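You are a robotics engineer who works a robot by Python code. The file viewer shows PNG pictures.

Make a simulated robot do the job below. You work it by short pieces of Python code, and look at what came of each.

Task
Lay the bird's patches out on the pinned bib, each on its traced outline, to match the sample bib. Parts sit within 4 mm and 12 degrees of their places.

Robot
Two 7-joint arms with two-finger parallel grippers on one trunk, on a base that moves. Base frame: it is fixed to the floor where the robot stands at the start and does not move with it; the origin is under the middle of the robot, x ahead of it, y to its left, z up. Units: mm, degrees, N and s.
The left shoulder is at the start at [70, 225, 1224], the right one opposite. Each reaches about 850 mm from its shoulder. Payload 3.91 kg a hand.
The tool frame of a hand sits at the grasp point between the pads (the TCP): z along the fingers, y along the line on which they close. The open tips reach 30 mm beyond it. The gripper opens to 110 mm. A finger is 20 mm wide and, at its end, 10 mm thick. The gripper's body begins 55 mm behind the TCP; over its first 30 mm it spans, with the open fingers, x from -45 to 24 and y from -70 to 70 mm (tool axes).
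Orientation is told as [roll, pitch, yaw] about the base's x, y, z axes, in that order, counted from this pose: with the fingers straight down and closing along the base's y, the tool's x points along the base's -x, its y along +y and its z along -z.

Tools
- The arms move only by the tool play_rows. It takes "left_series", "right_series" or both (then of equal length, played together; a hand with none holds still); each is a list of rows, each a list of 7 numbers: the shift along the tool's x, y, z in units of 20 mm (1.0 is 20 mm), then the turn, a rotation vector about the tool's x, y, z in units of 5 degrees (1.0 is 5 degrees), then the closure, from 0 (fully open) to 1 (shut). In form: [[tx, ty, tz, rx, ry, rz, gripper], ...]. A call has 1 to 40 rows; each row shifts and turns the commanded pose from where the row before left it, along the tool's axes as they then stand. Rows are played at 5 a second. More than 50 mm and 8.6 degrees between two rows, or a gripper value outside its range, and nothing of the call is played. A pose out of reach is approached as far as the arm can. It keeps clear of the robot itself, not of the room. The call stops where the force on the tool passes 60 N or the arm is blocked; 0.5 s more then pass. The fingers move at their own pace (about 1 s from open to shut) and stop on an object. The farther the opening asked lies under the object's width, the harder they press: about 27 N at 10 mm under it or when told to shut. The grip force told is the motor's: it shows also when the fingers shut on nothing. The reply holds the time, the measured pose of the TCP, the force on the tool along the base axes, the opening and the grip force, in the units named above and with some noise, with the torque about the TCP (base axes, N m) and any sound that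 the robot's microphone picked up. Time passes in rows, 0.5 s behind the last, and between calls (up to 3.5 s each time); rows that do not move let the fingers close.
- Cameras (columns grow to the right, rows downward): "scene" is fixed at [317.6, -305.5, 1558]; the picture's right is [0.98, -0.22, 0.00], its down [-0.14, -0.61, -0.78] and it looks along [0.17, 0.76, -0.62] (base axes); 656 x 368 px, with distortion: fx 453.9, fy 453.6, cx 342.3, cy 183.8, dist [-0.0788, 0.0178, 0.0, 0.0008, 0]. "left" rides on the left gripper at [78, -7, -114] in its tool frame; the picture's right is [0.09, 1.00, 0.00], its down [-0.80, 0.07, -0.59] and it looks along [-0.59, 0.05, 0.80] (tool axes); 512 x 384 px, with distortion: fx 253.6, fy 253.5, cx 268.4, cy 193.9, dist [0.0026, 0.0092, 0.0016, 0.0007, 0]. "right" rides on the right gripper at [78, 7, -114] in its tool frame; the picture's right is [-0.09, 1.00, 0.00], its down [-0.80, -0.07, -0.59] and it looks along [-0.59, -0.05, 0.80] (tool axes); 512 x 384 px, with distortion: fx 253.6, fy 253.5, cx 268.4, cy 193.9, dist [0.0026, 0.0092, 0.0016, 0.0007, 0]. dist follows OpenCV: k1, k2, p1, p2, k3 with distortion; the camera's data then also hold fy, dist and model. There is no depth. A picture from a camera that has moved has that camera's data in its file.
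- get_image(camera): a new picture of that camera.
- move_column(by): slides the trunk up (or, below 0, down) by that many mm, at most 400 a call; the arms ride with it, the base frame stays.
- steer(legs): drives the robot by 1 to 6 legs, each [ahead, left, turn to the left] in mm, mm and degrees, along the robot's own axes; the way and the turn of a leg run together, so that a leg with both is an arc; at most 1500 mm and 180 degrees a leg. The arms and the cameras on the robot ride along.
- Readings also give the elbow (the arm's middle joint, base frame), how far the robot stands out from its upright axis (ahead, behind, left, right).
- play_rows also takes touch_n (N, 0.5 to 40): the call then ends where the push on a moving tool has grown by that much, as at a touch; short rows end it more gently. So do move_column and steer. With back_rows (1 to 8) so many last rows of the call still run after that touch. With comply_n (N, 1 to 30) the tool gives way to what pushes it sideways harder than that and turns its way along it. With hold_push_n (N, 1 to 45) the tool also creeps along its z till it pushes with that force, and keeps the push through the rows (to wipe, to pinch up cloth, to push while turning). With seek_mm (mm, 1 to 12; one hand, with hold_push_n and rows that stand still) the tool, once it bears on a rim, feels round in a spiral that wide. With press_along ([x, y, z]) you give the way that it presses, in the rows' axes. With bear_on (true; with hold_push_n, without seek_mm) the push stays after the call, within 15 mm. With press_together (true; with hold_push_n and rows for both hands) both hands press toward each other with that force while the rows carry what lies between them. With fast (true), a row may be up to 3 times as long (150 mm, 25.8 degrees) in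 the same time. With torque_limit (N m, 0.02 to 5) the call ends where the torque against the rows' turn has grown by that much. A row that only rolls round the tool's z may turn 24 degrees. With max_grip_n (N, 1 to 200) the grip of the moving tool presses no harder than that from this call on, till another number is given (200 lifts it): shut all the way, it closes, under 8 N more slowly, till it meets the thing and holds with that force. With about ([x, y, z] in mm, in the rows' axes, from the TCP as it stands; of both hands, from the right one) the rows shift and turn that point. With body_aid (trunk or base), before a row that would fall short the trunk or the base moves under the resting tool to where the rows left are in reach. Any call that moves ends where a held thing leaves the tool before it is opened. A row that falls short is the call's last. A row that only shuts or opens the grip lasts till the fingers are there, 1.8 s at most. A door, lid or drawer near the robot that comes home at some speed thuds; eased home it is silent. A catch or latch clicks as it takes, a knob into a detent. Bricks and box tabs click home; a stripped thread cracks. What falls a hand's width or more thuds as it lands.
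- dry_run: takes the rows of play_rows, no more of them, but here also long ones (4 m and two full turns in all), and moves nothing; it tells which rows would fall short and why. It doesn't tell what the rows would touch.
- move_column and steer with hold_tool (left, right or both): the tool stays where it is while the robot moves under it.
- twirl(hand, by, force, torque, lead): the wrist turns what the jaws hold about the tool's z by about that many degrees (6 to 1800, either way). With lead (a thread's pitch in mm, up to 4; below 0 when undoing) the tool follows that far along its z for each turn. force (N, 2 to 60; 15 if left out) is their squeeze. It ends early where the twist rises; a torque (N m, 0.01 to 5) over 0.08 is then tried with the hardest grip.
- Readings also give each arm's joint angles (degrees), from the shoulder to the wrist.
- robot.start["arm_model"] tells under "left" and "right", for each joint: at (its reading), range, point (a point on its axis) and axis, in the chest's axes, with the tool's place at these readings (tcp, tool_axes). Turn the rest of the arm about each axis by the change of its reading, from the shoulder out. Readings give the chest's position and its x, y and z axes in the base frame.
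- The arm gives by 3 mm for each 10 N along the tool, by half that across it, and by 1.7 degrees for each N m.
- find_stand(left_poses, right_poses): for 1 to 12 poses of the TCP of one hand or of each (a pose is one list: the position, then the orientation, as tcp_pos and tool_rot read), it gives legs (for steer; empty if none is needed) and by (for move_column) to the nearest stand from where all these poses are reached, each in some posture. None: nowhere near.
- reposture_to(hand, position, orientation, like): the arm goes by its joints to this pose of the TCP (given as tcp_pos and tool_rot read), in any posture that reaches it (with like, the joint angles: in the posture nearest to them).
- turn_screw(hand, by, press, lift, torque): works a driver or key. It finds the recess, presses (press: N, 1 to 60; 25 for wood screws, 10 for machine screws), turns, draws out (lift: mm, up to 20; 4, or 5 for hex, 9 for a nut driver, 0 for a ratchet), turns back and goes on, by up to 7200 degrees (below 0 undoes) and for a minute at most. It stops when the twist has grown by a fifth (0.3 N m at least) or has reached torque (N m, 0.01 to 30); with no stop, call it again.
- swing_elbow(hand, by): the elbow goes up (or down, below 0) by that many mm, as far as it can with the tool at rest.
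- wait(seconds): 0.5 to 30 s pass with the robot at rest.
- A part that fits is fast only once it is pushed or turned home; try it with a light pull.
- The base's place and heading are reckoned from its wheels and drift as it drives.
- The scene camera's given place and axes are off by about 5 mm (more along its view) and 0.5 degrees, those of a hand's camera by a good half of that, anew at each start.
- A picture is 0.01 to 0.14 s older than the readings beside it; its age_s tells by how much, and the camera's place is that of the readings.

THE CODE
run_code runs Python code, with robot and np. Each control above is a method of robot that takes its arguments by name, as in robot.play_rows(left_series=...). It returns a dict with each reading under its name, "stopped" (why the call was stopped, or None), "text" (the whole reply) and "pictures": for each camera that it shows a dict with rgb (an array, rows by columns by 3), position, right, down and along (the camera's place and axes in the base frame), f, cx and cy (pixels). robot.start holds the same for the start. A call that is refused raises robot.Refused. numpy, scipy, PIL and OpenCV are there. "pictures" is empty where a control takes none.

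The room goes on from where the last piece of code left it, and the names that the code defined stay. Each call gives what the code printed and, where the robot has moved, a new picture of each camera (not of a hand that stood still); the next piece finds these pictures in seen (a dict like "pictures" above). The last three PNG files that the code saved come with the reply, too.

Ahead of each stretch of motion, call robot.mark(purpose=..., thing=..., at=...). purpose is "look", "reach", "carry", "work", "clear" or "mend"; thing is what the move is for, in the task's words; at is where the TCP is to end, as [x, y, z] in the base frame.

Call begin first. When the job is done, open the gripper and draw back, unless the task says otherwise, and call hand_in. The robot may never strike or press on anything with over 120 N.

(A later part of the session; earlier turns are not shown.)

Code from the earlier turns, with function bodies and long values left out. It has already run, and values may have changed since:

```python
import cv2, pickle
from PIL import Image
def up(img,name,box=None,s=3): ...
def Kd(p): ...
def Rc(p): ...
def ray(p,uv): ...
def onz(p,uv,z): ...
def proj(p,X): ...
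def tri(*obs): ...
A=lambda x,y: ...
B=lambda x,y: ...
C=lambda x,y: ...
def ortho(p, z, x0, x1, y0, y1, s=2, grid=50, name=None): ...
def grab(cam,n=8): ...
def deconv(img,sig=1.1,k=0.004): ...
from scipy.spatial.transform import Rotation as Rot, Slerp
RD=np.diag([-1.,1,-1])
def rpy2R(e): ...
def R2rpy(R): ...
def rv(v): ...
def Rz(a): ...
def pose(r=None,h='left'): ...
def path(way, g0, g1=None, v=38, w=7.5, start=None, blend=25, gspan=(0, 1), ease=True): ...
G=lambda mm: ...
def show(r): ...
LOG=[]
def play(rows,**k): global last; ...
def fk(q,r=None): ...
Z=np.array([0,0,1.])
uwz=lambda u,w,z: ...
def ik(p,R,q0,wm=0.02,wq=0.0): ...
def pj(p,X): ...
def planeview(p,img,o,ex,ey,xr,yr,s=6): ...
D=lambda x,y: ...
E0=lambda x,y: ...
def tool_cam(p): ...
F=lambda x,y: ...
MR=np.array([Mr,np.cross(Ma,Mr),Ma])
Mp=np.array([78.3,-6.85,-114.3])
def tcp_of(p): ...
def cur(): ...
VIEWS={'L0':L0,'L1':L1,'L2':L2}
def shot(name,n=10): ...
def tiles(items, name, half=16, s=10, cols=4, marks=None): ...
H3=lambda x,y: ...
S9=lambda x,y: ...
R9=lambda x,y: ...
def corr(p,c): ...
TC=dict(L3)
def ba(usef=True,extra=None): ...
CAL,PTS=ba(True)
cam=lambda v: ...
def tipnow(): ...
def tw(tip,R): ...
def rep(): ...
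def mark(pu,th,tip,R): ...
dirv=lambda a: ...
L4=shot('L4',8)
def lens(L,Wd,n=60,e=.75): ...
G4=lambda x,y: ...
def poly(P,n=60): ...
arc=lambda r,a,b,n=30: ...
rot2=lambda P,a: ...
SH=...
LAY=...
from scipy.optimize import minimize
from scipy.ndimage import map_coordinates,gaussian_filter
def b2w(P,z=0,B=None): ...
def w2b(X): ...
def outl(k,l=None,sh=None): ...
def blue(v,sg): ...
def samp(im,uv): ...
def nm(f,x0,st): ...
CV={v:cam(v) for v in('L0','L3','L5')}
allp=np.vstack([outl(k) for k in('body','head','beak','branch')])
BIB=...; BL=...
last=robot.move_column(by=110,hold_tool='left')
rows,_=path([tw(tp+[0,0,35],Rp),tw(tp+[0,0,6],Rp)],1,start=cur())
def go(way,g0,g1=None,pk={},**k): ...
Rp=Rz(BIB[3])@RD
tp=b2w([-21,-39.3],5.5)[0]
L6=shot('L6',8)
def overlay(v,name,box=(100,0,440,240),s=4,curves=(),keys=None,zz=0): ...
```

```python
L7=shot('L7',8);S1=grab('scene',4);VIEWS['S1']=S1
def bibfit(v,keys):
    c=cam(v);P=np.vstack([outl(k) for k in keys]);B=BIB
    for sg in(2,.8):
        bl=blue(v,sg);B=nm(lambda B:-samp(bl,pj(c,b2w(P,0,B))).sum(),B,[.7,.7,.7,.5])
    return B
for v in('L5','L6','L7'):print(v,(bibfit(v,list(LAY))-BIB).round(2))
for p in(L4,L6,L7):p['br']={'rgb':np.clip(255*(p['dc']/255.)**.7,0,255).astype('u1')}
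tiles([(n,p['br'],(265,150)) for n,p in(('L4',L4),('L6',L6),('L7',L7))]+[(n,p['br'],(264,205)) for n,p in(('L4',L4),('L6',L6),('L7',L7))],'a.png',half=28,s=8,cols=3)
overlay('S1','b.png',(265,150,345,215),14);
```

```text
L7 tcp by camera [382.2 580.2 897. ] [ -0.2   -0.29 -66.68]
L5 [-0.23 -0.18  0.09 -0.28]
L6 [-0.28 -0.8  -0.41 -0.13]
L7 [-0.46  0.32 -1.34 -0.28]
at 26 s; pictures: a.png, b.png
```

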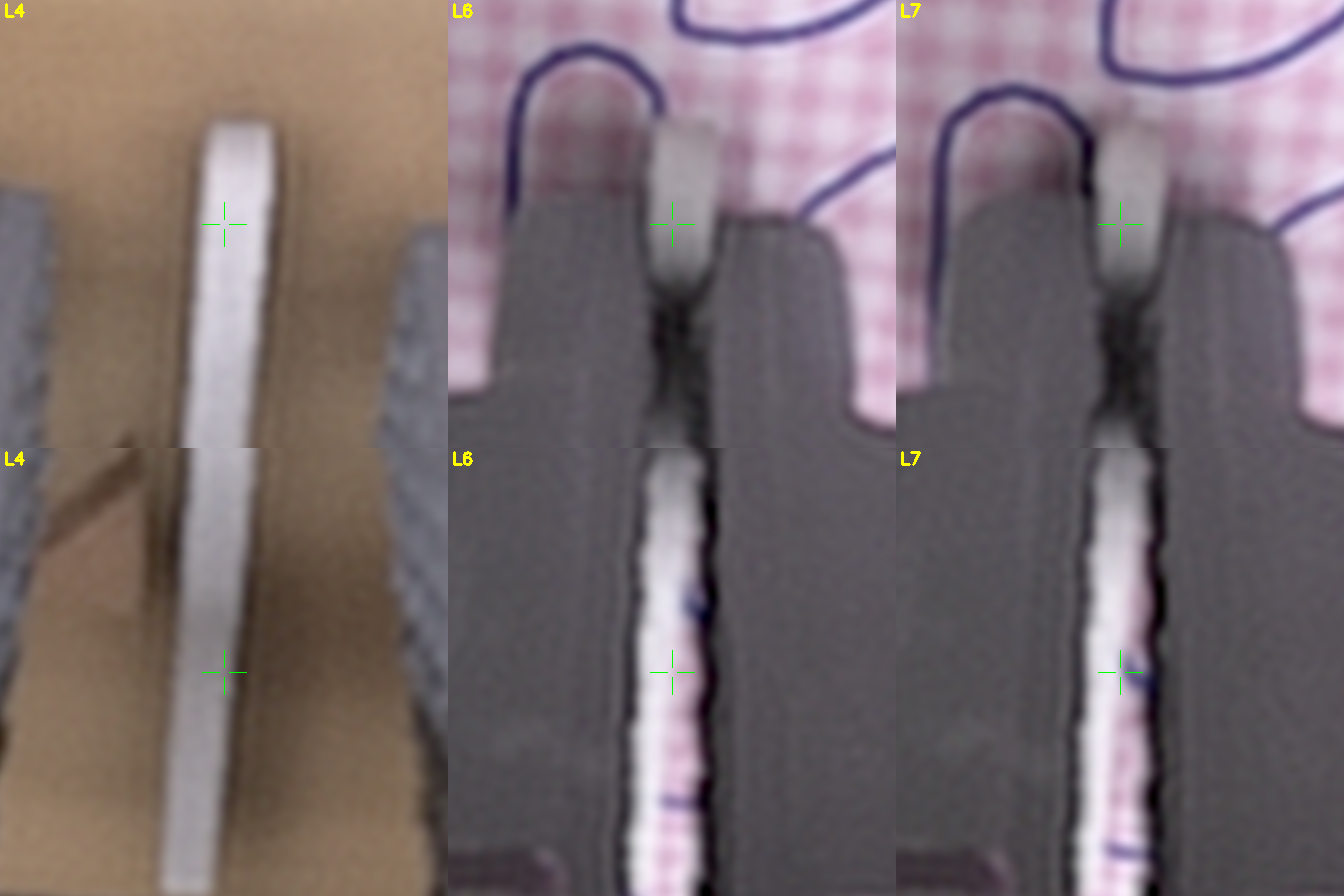

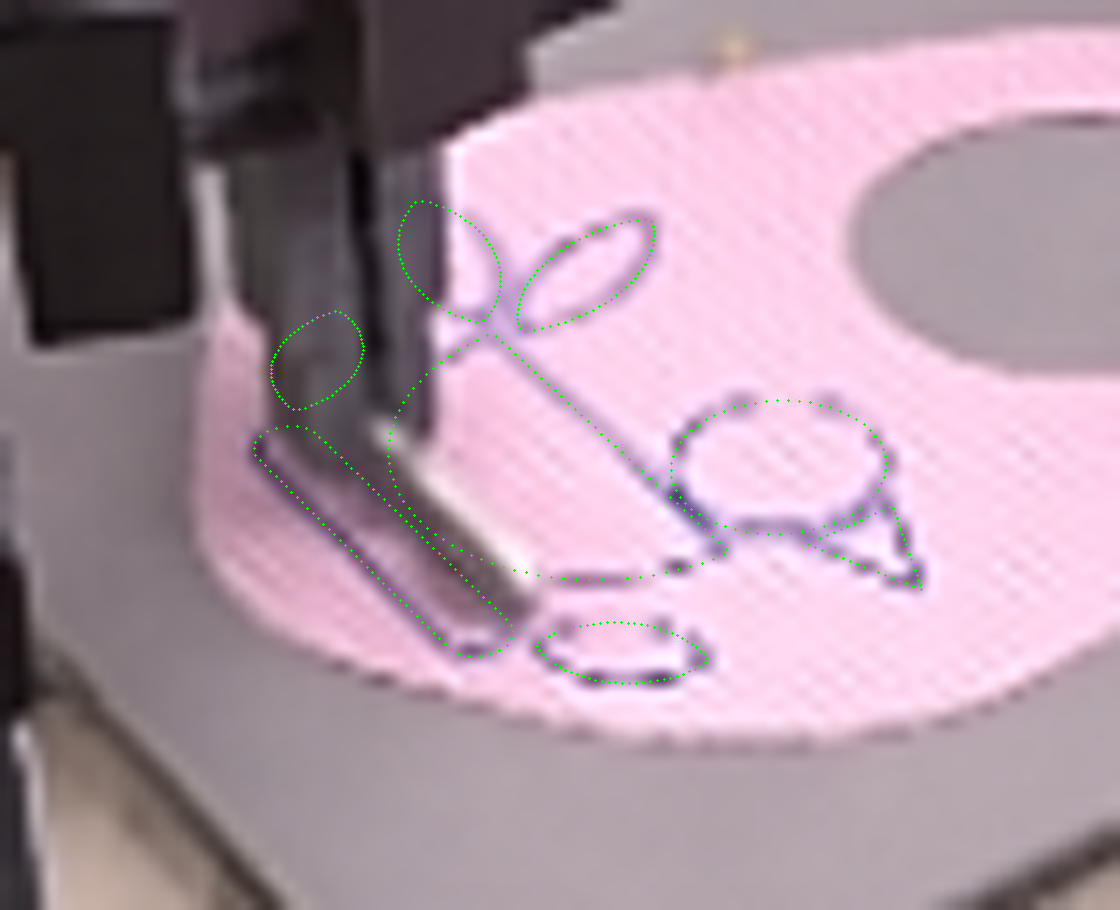

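```python
t,R=tipnow();tb=w2b(t)[0]
e1=b2w([-1,tb[1]-5.5],0)[0];e1[2]=t[2]+2.5;e2=b2w([-1,tb[1]-14.3],0)[0];e2[2]=t[2]+3.5
mark('work','branch patch',e2,R)
play([[0,0,0,0,0,0,G(22)]])
L8=shot('L8',5);overlay('L8','a.png',(190,110,340,240),7,keys=['branch']);
```

```text
None {'tcp_pos': [381.7, 578.8, 897.6], 'tool_rot': [-0.1, -0.1, -66.7], 'contact_force': [-0.6, 0.6, -0.2], 'mean force': [-0.39, 0.19, 0.51], 'moment': [0.01, 0.0, 0.01], 'grip_width': 22.3, 'finger_force': 0.1, 'joint angles': [87.0, 78.8, -121.9, 74.5, -56.0, 8.2, 21.7], 'elbow': [142.3, 514.0, 1320.0]} t 26.7
  > left joints allow a turn about the tool's z of: [200.0, -150.0]
L8 tcp by camera [381.6 579.  898.1] [ -0.13  -0.23 -66.6 ]
at 27 s; pictures: scene, left, a.png
```

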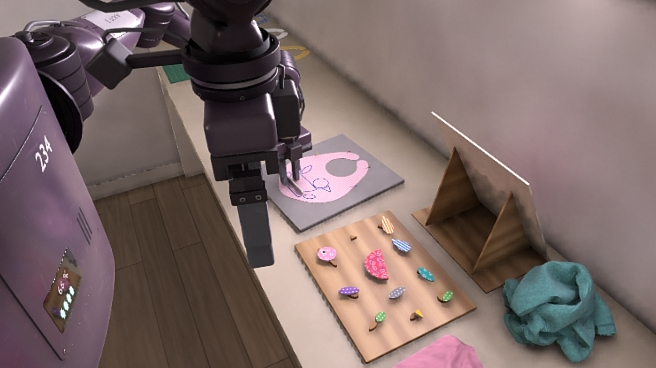

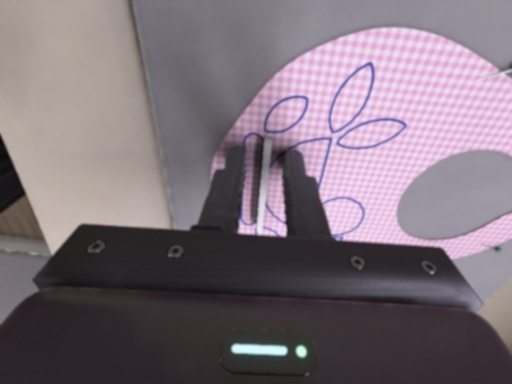

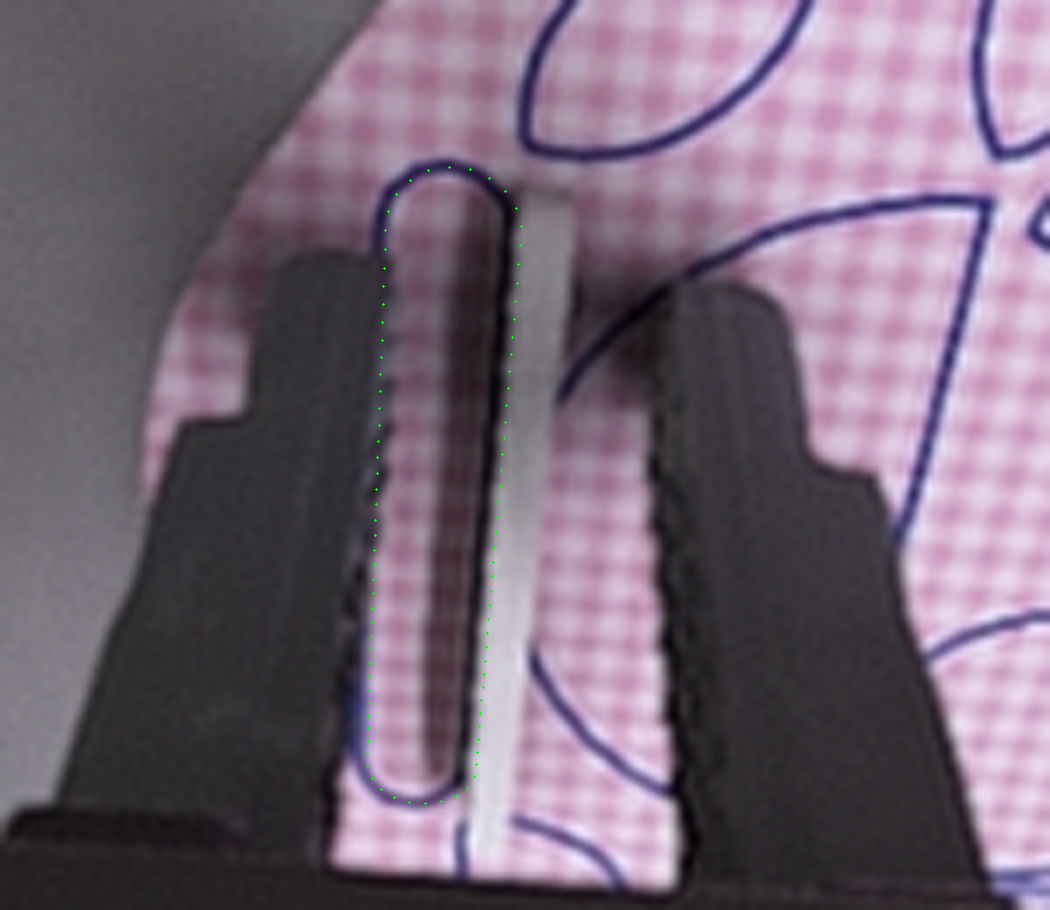

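```python
t,R=tipnow();bx,by=dirv(BIB[3]),dirv(BIB[3]+90)
e1=t+20*bx-6.5*by+2.5*Z;e2=t+21*bx-14.8*by+3.5*Z
r1,_=path([tw(e1,R)],G(22),start=cur(),v=12)
r2,_=path([tw(e2,R)],G(22),start=tw(e1,R),v=2.2,ease=False)
play(r1+r2)
L9=shot('L9',8);overlay('L9','a.png',(190,50,380,240),6,keys=['branch']);
```

```text
None {'tcp_pos': [377.4, 555.0, 902.3], 'tool_rot': [-0.1, -0.1, -66.7], 'contact_force': [-0.2, 0.3, 0.4], 'moment': [0.05, 0.02, 0.0], 'grip_width': 22.3, 'finger_force': 0.0, 'joint angles': [87.5, 80.8, -120.5, 80.6, -57.2, 4.7, 24.7], 'elbow': [134.2, 520.3, 1319.1]} t 28.6
  > left joints allow a turn about the tool's z of: [200.0, -150.0]
L9 tcp by camera [378.6 554.  901.7] [ -0.07  -0.21 -66.64]
at 29 s; pictures: scene, left, a.png
```

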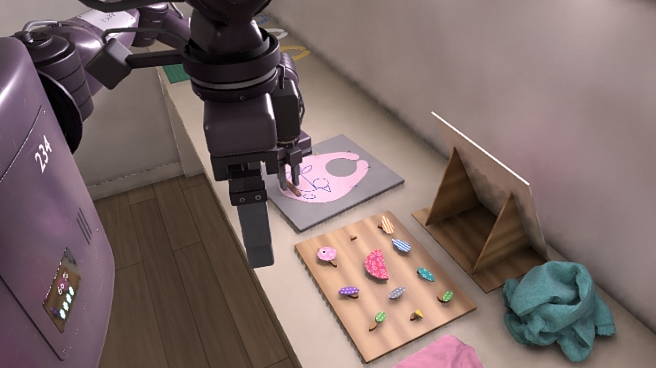

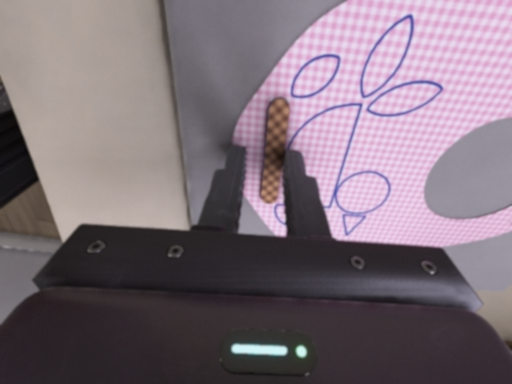

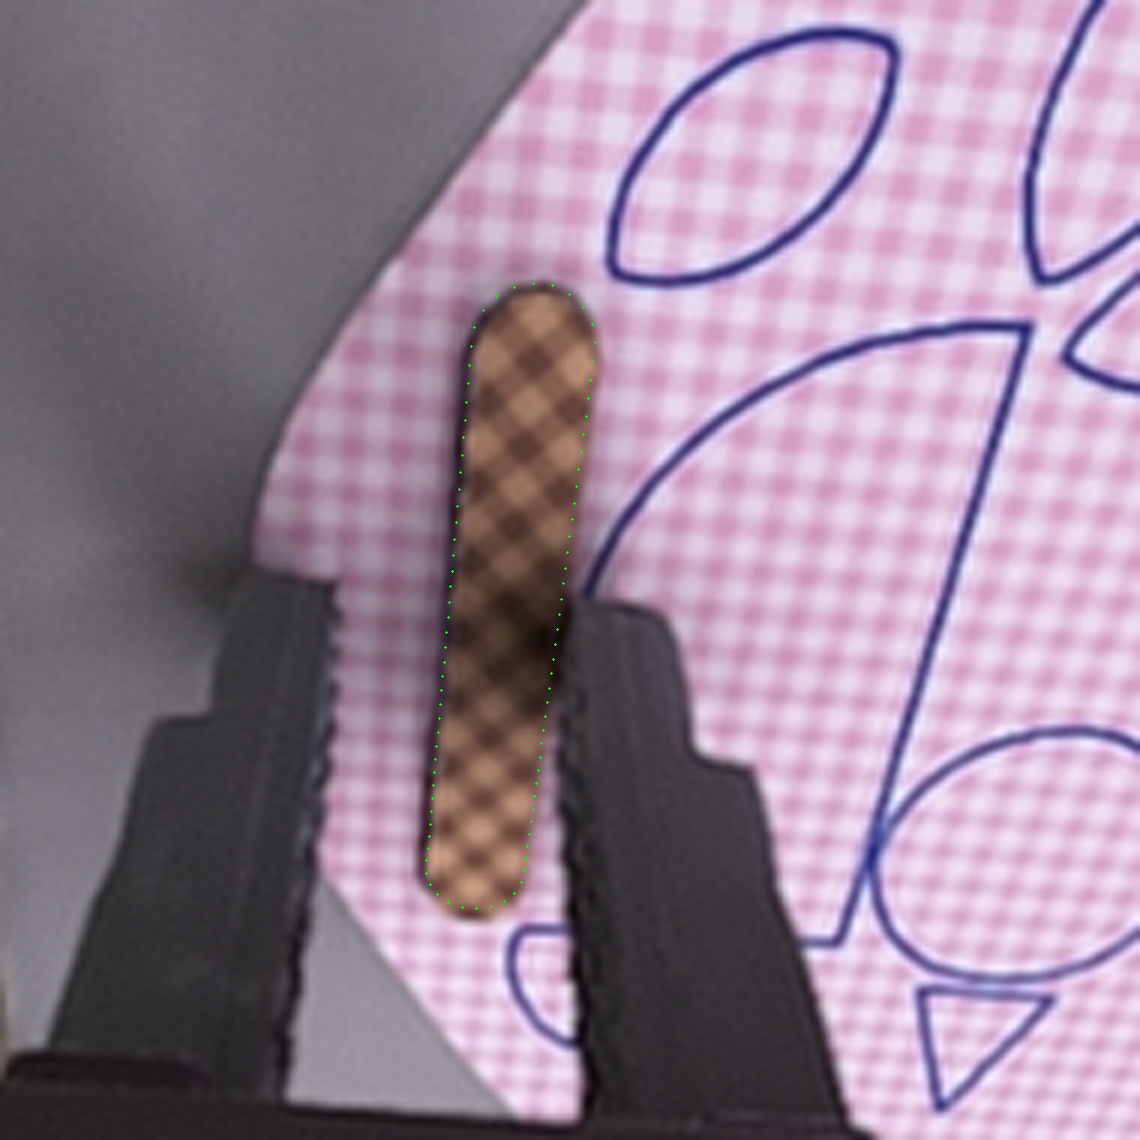

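```python
TH=4.5
def fmask(v):
    p=VIEWS[v];m=np.ones(p['rgb'].shape[:2],'u1')
    if v[0]=='L':
        tc=corr(TC,CAL['L']);h=p['open']/2
        for s in(-1,1):
            for z0,z1,th in((5,30.5,10),(-20,10,15),(-60,-10,20)):
                P=np.array([[x,s*y,z] for x in(-11.5,10) for y in(h-1,h+th) for z in(z0,z1)],float)
                cv2.fillConvexPoly(m,cv2.convexHull(pj(tc,P).round().astype('i4')),0)
        cv2.fillConvexPoly(m,np.array([[20,260],[75,221],[450,244],[511,300],[511,383],[0,383]],'i4'),0)
    m[:2]=0;m[:,:2]=0;m[:,-2:]=0
    return m.astype('f4')
GC={}
def grads(v,sg):
    if (v,sg) not in GC:
        a=VIEWS[v].get('dc',VIEWS[v]['rgb']);lab=cv2.cvtColor(a.astype('f4')/255,cv2.COLOR_RGB2Lab)*np.array([.6,1,1],'f4')
        GC[v,sg]=([gaussian_filter(lab[...,c],sg,order=(0,1)) for c in range(3)],[gaussian_filter(lab[...,c],sg,order=(1,0)) for c in range(3)],fmask(v))
    return GC[v,sg]
def escore(v,c,X,sg,w=1):
    gx,gy,m=grads(v,sg);uv=pj(c,X);t=np.roll(uv,-1,0)-np.roll(uv,1,0);t/=np.linalg.norm(t,axis=1)[:,None]+1e-9
    g=np.sqrt(sum((samp(a,uv)*t[:,1]-samp(b,uv)*t[:,0])**2 for a,b in zip(gx,gy)))
    return (g**.7*samp(m,uv)*w).sum()
def pR(x): return rv([x[3],x[4],0])@Rz(x[5])
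def top(sh,x,d=0): return np.c_[sh,np.full(len(sh),-d)]@pR(x).T+x[:3]
def sidevis(c,sh,x):
    X=top(sh,x,TH);t=np.roll(X,-1,0)-np.roll(X,1,0);n=np.cross(t,pR(x)[:,2]);n/=np.linalg.norm(n,axis=1)[:,None];d=c['position']-X
    return X,np.clip((n*d).sum(1)/np.linalg.norm(d,axis=1)*5-.5,0,1)
def pscore(sh,x,cs,sg):
    s=0
    for v,c in cs.items():
        s+=escore(v,c,top(sh,x),sg);X,w=sidevis(c,sh,x);s+=.6*escore(v,c,X,sg,w)
    return s
def pfit(sh,x0,views,free=range(6),sgs=(1.3,.7),cs=None):
    cs=cs or {v:cam(v) for v in views};x=np.array(x0,float);free=list(free);st=np.array([1,1,1,5,5,4.])[free]
    for sg in sgs:
        def f(y):
            z=x.copy();z[free]=y;return -pscore(sh,z,cs,sg)
        x[free]=nm(f,x[free],st*sg*.7)
    return x
def ptile(v,sh,x,size=360,span=None,c=None,extra=()):
    c=c or cam(v);p=VIEWS[v];uv=pj(c,top(sh,x));m=(uv.max(0)+uv.min(0))/2;half=span or max(np.ptp(uv,axis=0).max()*.85,9);s=size/2/half
    g=(np.arange(size)-size/2)/s;mx,my=np.meshgrid(g+m[0],g+m[1]);im=cv2.remap(p.get('dc',p['rgb']),mx.astype('f4'),my.astype('f4'),cv2.INTER_LANCZOS4)
    X,w=sidevis(c,sh,x)
    for P,col in [(uv,(0,255,0)),(pj(c,X)[w>0],(255,255,0))]+[(pj(c,e),(0,255,255)) for e in extra]:
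        for u in (P-m)*s+size/2:cv2.circle(im,(int(round(u[0])),int(round(u[1]))),1,col,-1)
    cv2.putText(im,v,(4,16),0,.55,(255,255,0),2);return im
def sheet(ims,name,cols=4):
    ims=list(ims)
    while len(ims)%cols:ims.append(ims[0]*0)
    Image.fromarray(np.vstack([np.hstack(ims[i:i+cols]) for i in range(0,len(ims),cols)])).save(name)
def regbib(v,keys):
    # move this view's camera so that the free outlines agree with the bib model
    B=bibfit(v,keys);c=cam(v);Q=Rz(BIB[3]-B[3]);q=dict(c);q['position']=Q@(c['position']-B[:3])+BIB[:3]
    for k in('right','down','along'):q[k]=Q@c[k]
    print(v,'bib shift',(B-BIB).round(2));return q,B
def goal(k,lev=1): return np.r_[b2w(LAY[k][1:3],TH*lev)[0],0,0,BIB[3]+LAY[k][3]]
def err(k,x): return np.r_[w2b(x[:3])[0]-LAY[k][1:3],x[2]-BIB[2],(x[5]-BIB[3]-LAY[k][3]+180)%360-180].round(2)
FREE=[k for k in LAY if k!='branch']
Bs=[bibfit(v,FREE) for v in('L5','L6','L7','L8','L9')];BIB=np.mean(Bs,0);print(BIB.round(2),np.std(Bs,0).round(2))
c9,_=regbib('L9',FREE);x=pfit(SH['branch'],goal('branch')-np.r_[1.5*bx,0,0,0],['L9'],free=[0,1,5],cs={'L9':c9});print('branch',err('branch',x))
def drop(L=46,Wd=24,n=200):
    t=np.linspace(0,2*np.pi,n,endpoint=False);y=np.sin(t)*np.abs(np.cos(t/2))**.8;return np.c_[np.cos(t)*L/2,y/y.max()*Wd/2]
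SH['wing']=poly(drop(),70)
c1=lambda px,py:(660-py/5,410-px/5)
PO={}
PO['body']=pfit(SH['body'],[532,270,870.3,0,0,-95],['L1','L3','L4'])
PO['head']=pfit(SH['head'],[*c1(443,1177),870.3,0,0,105],['L0','L1','L3','S0'],free=range(5))
PO['wing']=pfit(SH['wing'],[*c1(174,453),870.3,0,0,-90],['L0','L1','L4','S0'],sgs=(2,1.3,.7))
PO['purple']=pfit(SH['tail'],[*c1(950,1067),870.3,0,0,-7],['L1','L3','S0'])
for k in PO:print(k,PO[k].round(1))
sheet([ptile('L9',SH['branch'],x,c=c9)]+[ptile(v,SH['body'],PO['body']) for v in('L1','L3','L4')]+[ptile(v,SH['wing'],PO['wing']) for v in('L0','L1','L4','S0')]+[ptile(v,SH['head'],PO['head']) for v in('L1','L3')]+[ptile(v,SH['tail'],PO['purple']) for v in('L1','L3')],'a.png')
```

```text
[426.57 574.09 863.97 -66.8 ] [0.36 0.43 0.44 0.08]
L9 bib shift [ 0.68 -0.47  0.22 -0.08]
branch [-1.97  0.01  4.5   0.08]
body [ 5.317e+02  2.693e+02  8.700e+02  4.000e-01  7.000e-01 -9.520e+01]
head [ 4.244e+02  3.217e+02  8.704e+02 -3.000e-01 -4.000e-01  1.050e+02]
wing [569.7 375.3 870.9  19.    4.7 -81.1]
purple [ 4.464e+02  2.201e+02  8.703e+02 -1.600e+00 -1.000e-01 -7.700e+00]
at 29 s; pictures: a.png
```

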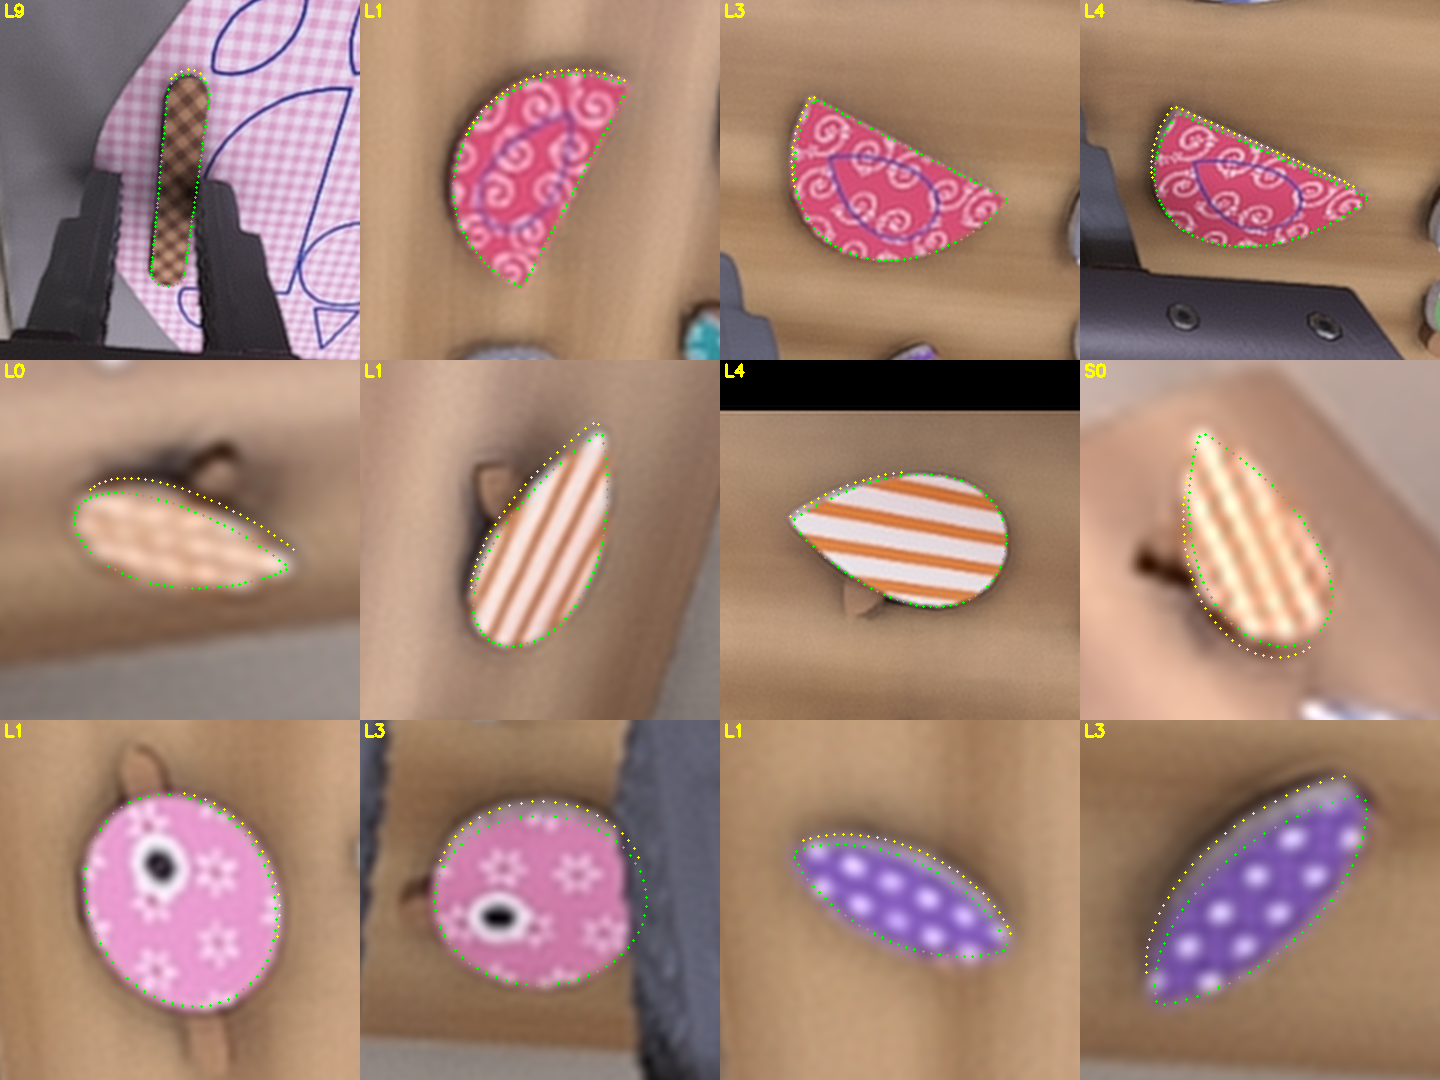

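```python
np.set_printoptions(suppress=True,linewidth=160)
TH=4.3
def samples():
    L=[pose(),tcp_of(robot.get_image(camera='left')['pictures']['left'])]
    if 'left' in last.get('pictures',{}):
        q=tcp_of(last['pictures']['left'])
        if all(np.linalg.norm(q[0]-a[0])>.3 for a in L):L.append(q)
    return L
for s_ in samples():print(s_[0].round(2),R2rpy(s_[1]).round(2))
print(list(last['pictures']),tcp_of(seen['left'])[0].round(2) if 'left' in seen else None)
def cur():
    L=samples();return np.mean([a for a,b in L],0),Rot.from_matrix([b for a,b in L]).mean().as_matrix()
def setpose(p,t,R):
    p['position']=t+R@Mp;p['right'],p['down'],p['along']=MR@R.T
for v,p in VIEWS.items():
    if v[0]=='L':
        L=[p['tcp'],tcp_of(p)];setpose(p,np.mean([a for a,b in L],0),Rot.from_matrix([b for a,b in L]).mean().as_matrix())
def shot(name,n=8):
    p=grab('left',n);p['tcp']=cur();setpose(p,*p['tcp']);p['dc']=deconv(p['avg'],1.0);p['open']=last['left_grip_width'];VIEWS[name]=p;return p
def grasp(x,ang,off=(0,0),depth=3.6,pitch=0):
    # closing line at 'ang' in the patch's own frame; tips 'depth' under its top face
    R=pR(x)@Rz(ang-90)@RD@rv([0,pitch,0]);return x[:3]+pR(x)@np.r_[off,-depth],R
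t,R=tipnow();xb=PO['body'].copy();xb[3:5]=0;xb[2]=870.2
tg,Rg=grasp(xb,0,(0,-3));print(tg,R2rpy(Rg))
mark('reach','body patch',tg,Rg)
go([(t+28*Z,R),(t*.75+tg*.25+62*Z,Rz(-95)@RD),(tg+42*Z,Rg)],G(22),G(92),gspan=(.2,.8))
shot('L10');x=pfit(SH['body'],xb,['L10'],free=[0,1,5]);print(x.round(1))
overlay('L10','a.png',(0,0,512,245),3,curves=[top(SH['body'],x)],keys=[]);
```

```text
[377.4 555.  902.3] [ -0.1  -0.1 -66.7]
[378.58 554.   901.68] [ -0.07  -0.21 -66.64]
[] [378.58 554.   901.68]
[528.74090831 269.55990928 866.6       ] [  0.           0.         174.79572134]
None {'tcp_pos': [529.4, 268.8, 937.9], 'tool_rot': [0.1, 0.2, 174.7], 'contact_force': [-0.3, -0.7, 0.2], 'moment': [0.04, -0.01, -0.02], 'grip_width': 90.9, 'finger_force': 0.1, 'joint angles': [93.3, 40.1, -121.4, 81.8, -61.0, 6.4, -52.6], 'elbow': [311.7, 405.1, 1339.6]} t 32.8
  > left joints allow a turn about the tool's z of: [130.0, -240.0]
tip [528.6  269.27 908.57] [  0.12   0.13 174.79]
err [-0.14 -0.29 -0.03] 19 rows
[532.6 269.  870.2   0.    0.  -95.4]
at 33 s; pictures: scene, left, a.png
```

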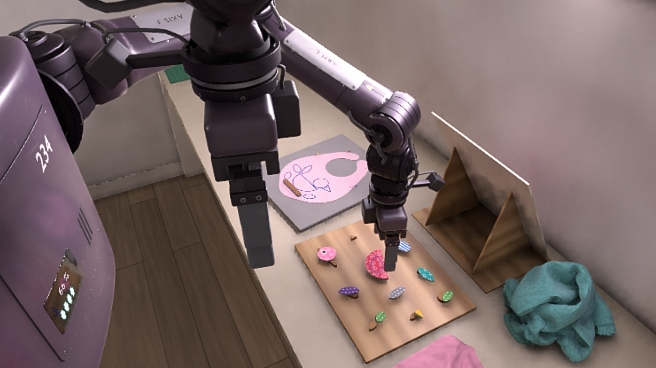

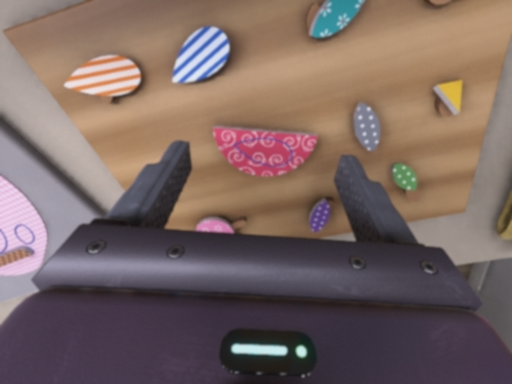

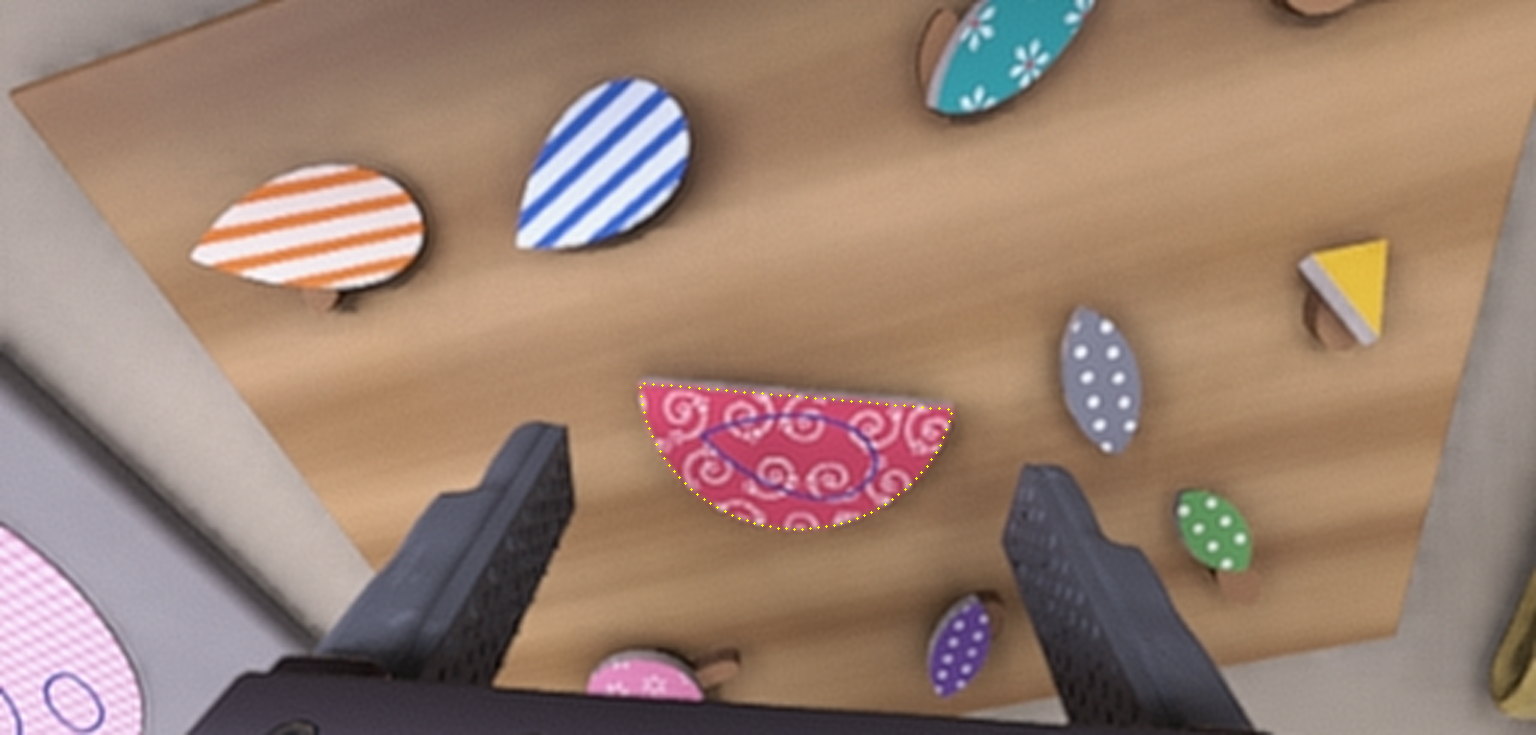

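```python
xb[:2]=(x[:2]*2+xb[:2])/3;xb[5]=x[5]
tg,Rg=grasp(xb,0,(0,-3),depth=3.4)
go([(tg,Rg)],G(92),v=20)
play([[0,0,0,0,0,0,G(66)]],max_grip_n=7)
shot('L11');x=pfit(SH['body'],xb,['L11'],free=[0,1,5]);print(x.round(1));rep()
overlay('L11','a.png',(100,0,512,245),3.5,curves=[top(SH['body'],x)],keys=[]);
```

```text
None {'tcp_pos': [530.4, 269.4, 895.2], 'tool_rot': [-0.3, 0.1, 174.8], 'contact_force': [-0.2, 0.1, 0.3], 'moment': [0.03, -0.02, 0.0], 'grip_width': 90.9, 'finger_force': 0.0, 'joint angles': [87.8, 37.2, -122.2, 76.6, -56.9, 5.1, -53.6], 'elbow': [317.8, 395.0, 1316.5]} t 34.0
  > left joints allow a turn about the tool's z of: [130.0, -240.0]
tip [528.9  269.55 865.51] [ -0.29   0.1  174.83]
err [-0.4   0.2  -1.29] 4 rows
None {'tcp_pos': [530.3, 269.7, 894.7], 'tool_rot': [0.0, -0.1, 174.9], 'contact_force': [-0.2, 0.5, 0.1], 'mean force': [0.08, -0.28, 0.12], 'moment': [-0.02, -0.01, 0.0], 'grip_width': 77.3, 'finger_force': 4.7, 'joint angles': [87.7, 37.3, -122.1, 76.3, -56.8, 5.6, -53.9], 'elbow': [315.9, 391.5, 1313.8]} t 35.3
  > left joints allow a turn about the tool's z of: [130.0, -240.0]
[533.2 269.6 870.2   0.    0.  -95. ]
tip [529.61 269.8  865.04] [ -0.02  -0.08 174.89]
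at 35 s; pictures: scene, left, a.png
```

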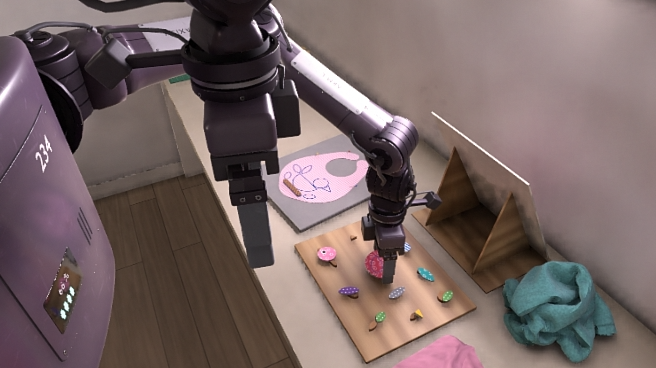

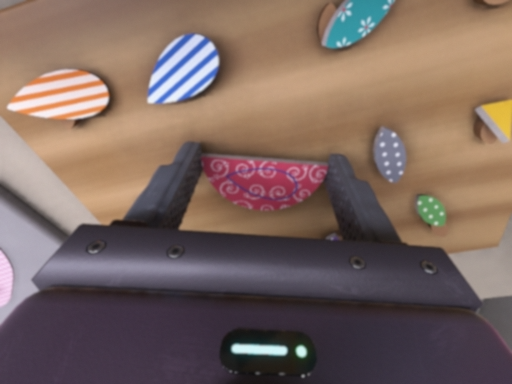

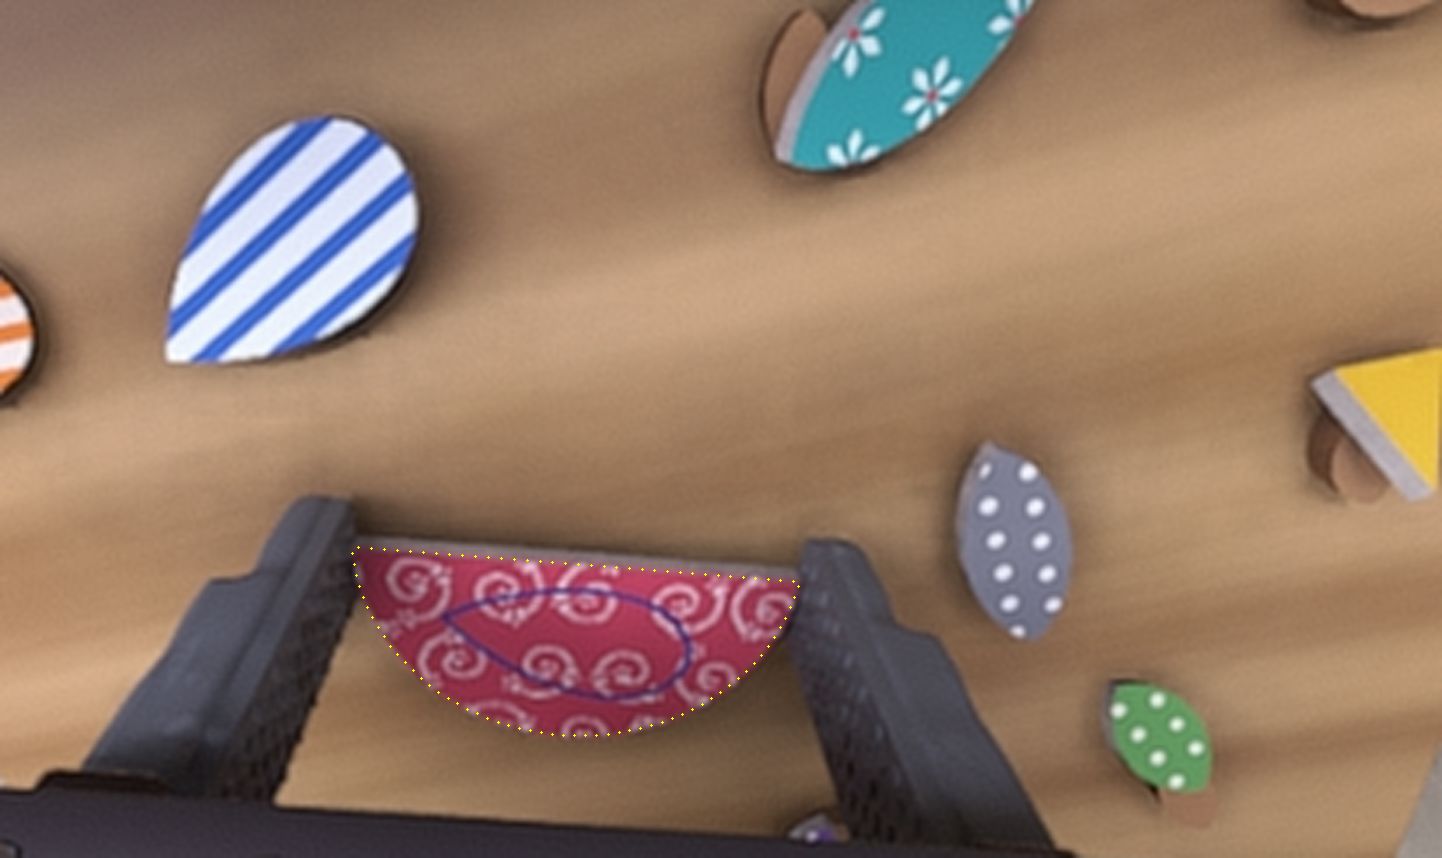

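```python
def inhand(x,tipR):
    t,R=tipR;return R.T@(x[:3]-t),R.T@pR(x)
def tipfor(x,rel):
    R=pR(x)@rel[1].T;return x[:3]-R@rel[0],R
def xof(tipR,rel):
    t,R=tipR;Q=R@rel[1];n=Q[:,2];ax=np.cross(Z,n);s=np.linalg.norm(ax);r=ax/(s+1e-12)*np.degrees(np.arctan2(s,n[2]));Y=rv(r).T@Q
    return np.r_[t+R@rel[0],r[:2],np.degrees(np.arctan2(Y[1,0],Y[0,0]))]
def mixR(a,b,f): return Slerp([0,1],Rot.from_matrix([a,b]))(f).as_matrix()
t,R=tipnow();rel=inhand(x,(t,R));print(rel[0])
tp,Rp=tipfor(goal('body'),rel);gb=G(66)
mark('carry','body patch',tp,Rp)
go([(t+28*Z,R),(t*.75+tp*.25+55*Z,mixR(R,Rp,.25)),(t*.15+tp*.85+45*Z,mixR(R,Rp,.9)),(tp+14*Z,Rp)],gb)
shot('L12');xp=xof(tipnow(),rel);x=pfit(SH['body'],xp,['L12']);print(xp.round(1),x.round(1))
c,B_=regbib('L12',['head','beak','teal','purple'])
overlay('L12','a.png',(60,0,480,245),3.5,curves=[top(SH['body'],x)]);
```

```text
[ 3.61158114 -0.07949818 -5.16641019]
None {'tcp_pos': [421.4, 573.3, 909.1], 'tool_rot': [-0.5, -0.1, -157.2], 'contact_force': [0.4, -0.3, 0.8], 'moment': [0.01, 0.01, 0.02], 'grip_width': 77.3, 'finger_force': 4.3, 'joint angles': [92.5, 71.6, -127.6, 69.3, -56.8, 11.9, -66.1], 'elbow': [176.4, 506.2, 1320.9]} t 38.1
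  > left joints allow a turn about the tool's z of: [110.0, -250.0]
tip [421.12 574.02 879.02] [  -0.5    -0.08 -157.23]
err [-2.15  1.42  1.92] 12 rows
[424.4 575.4 884.2   0.4   0.2 -67.1] [423.9 575.1 883.2   0.9   1.2 -67.6]
L12 bib shift [ 0.06 -0.21  0.39  0.05]
at 38 s; pictures: scene, left, a.png
```

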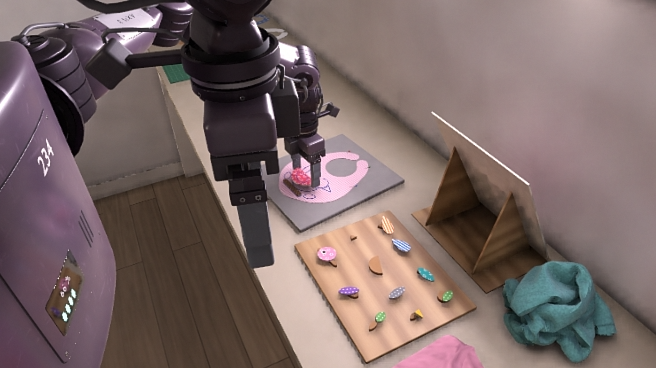

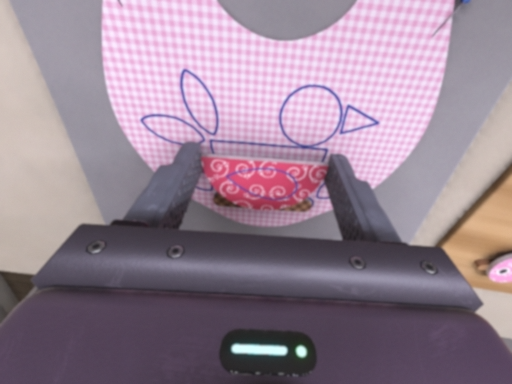

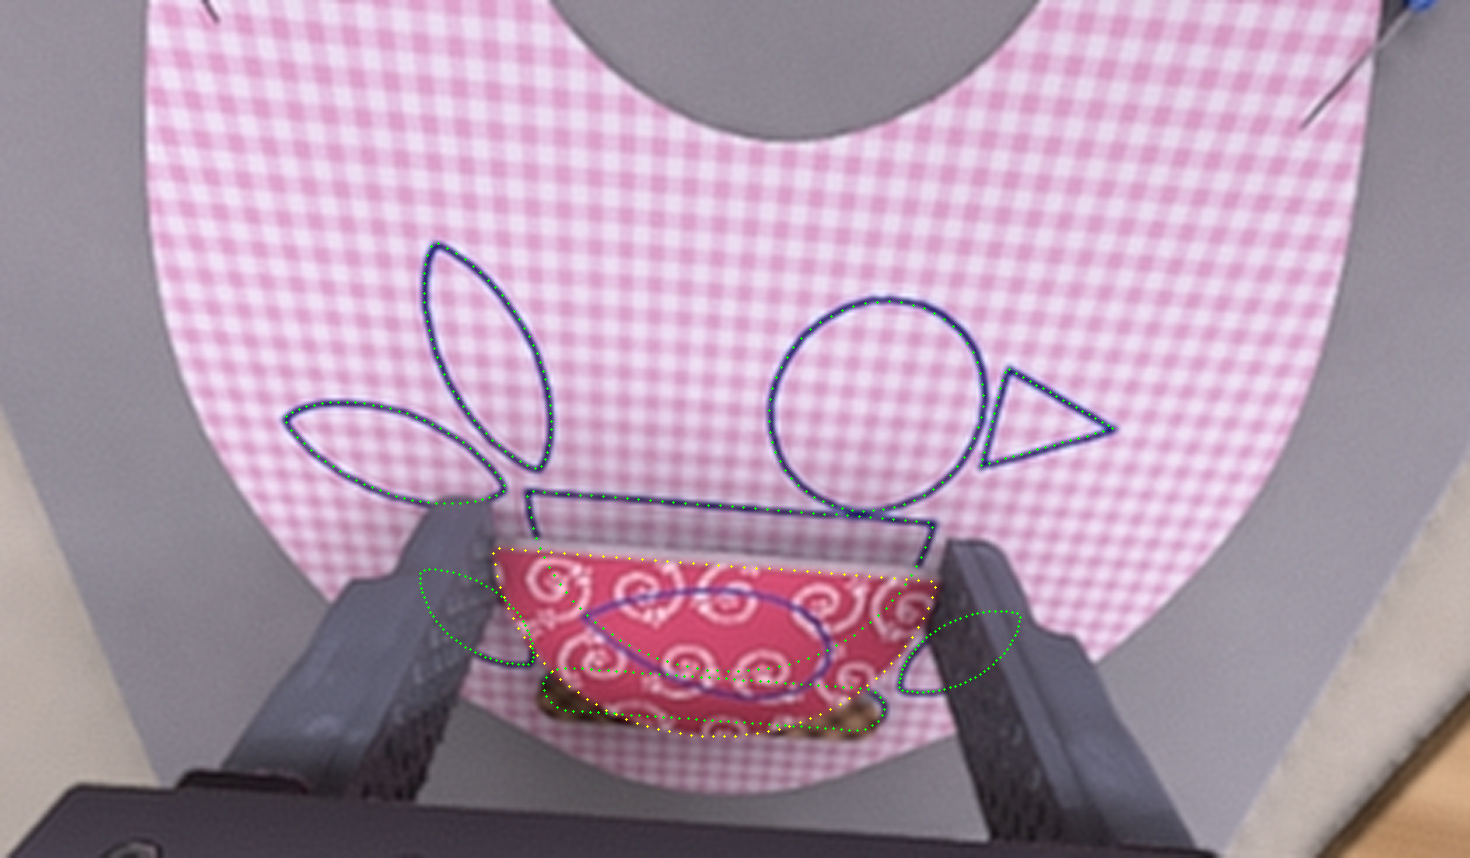

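```python
t,R=tipnow();x=pfit(SH['body'],xp,['L12'],free=[0,1,5]);rel=inhand(x,(t,R))
g=goal('body');g[:2]+=(B_-BIB)[:2];tp,Rp=tipfor(g,rel);tp[2]=863.5
go([(tp+7*Z,Rp),(tp,Rp)],gb,v=3.5,blend=3,pk=dict(touch_n=2.0))
shot('L13');c,B_=regbib('L13',['head','beak','teal','purple'])
xp=xof(tipnow(),rel);xp[:3]-=(B_-BIB)[:3];x=pfit(SH['body'],xp,['L13'],free=[0,1,5],cs={'L13':c});print(err('body',xp),err('body',x))
overlay('L13','a.png',(60,0,480,245),3.5,curves=[top(SH['body'],x)]);
```

```text
stopped in row 7 (left hand): the force on the tool changed by as much as was asked; the commanded pose now lies on the row's line, as far along as the tool got {'tcp_pos': [427.4, 571.9, 893.7], 'tool_rot': [0.0, -0.2, -156.7], 'contact_force': [0.5, -0.7, -0.3], 'moment': [0.03, -0.04, -0.03], 'grip_width': 77.3, 'finger_force': 4.5, 'joint angles': [89.1, 69.3, -127.3, 66.8, -54.1, 13.8, -64.7], 'elbow': [191.8, 499.3, 1313.7]} t 40.4
  > left joints allow a turn about the tool's z of: [110.0, -250.0]
  > stopped in row 7 (left hand): the force on the tool changed by as much as was asked; the commanded pose now lies on the row's line, as far along as the tool got
tip [426.43 571.29 863.97] [   0.03   -0.18 -156.72]
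err [ 2.97 -1.08  0.47] 7 rows
L13 bib shift [-0.11  0.4   0.12  0.14]
[2.77 2.23 5.04 0.2 ] [2.7  2.32 5.04 0.14]
at 40 s; pictures: scene, left, a.png
```

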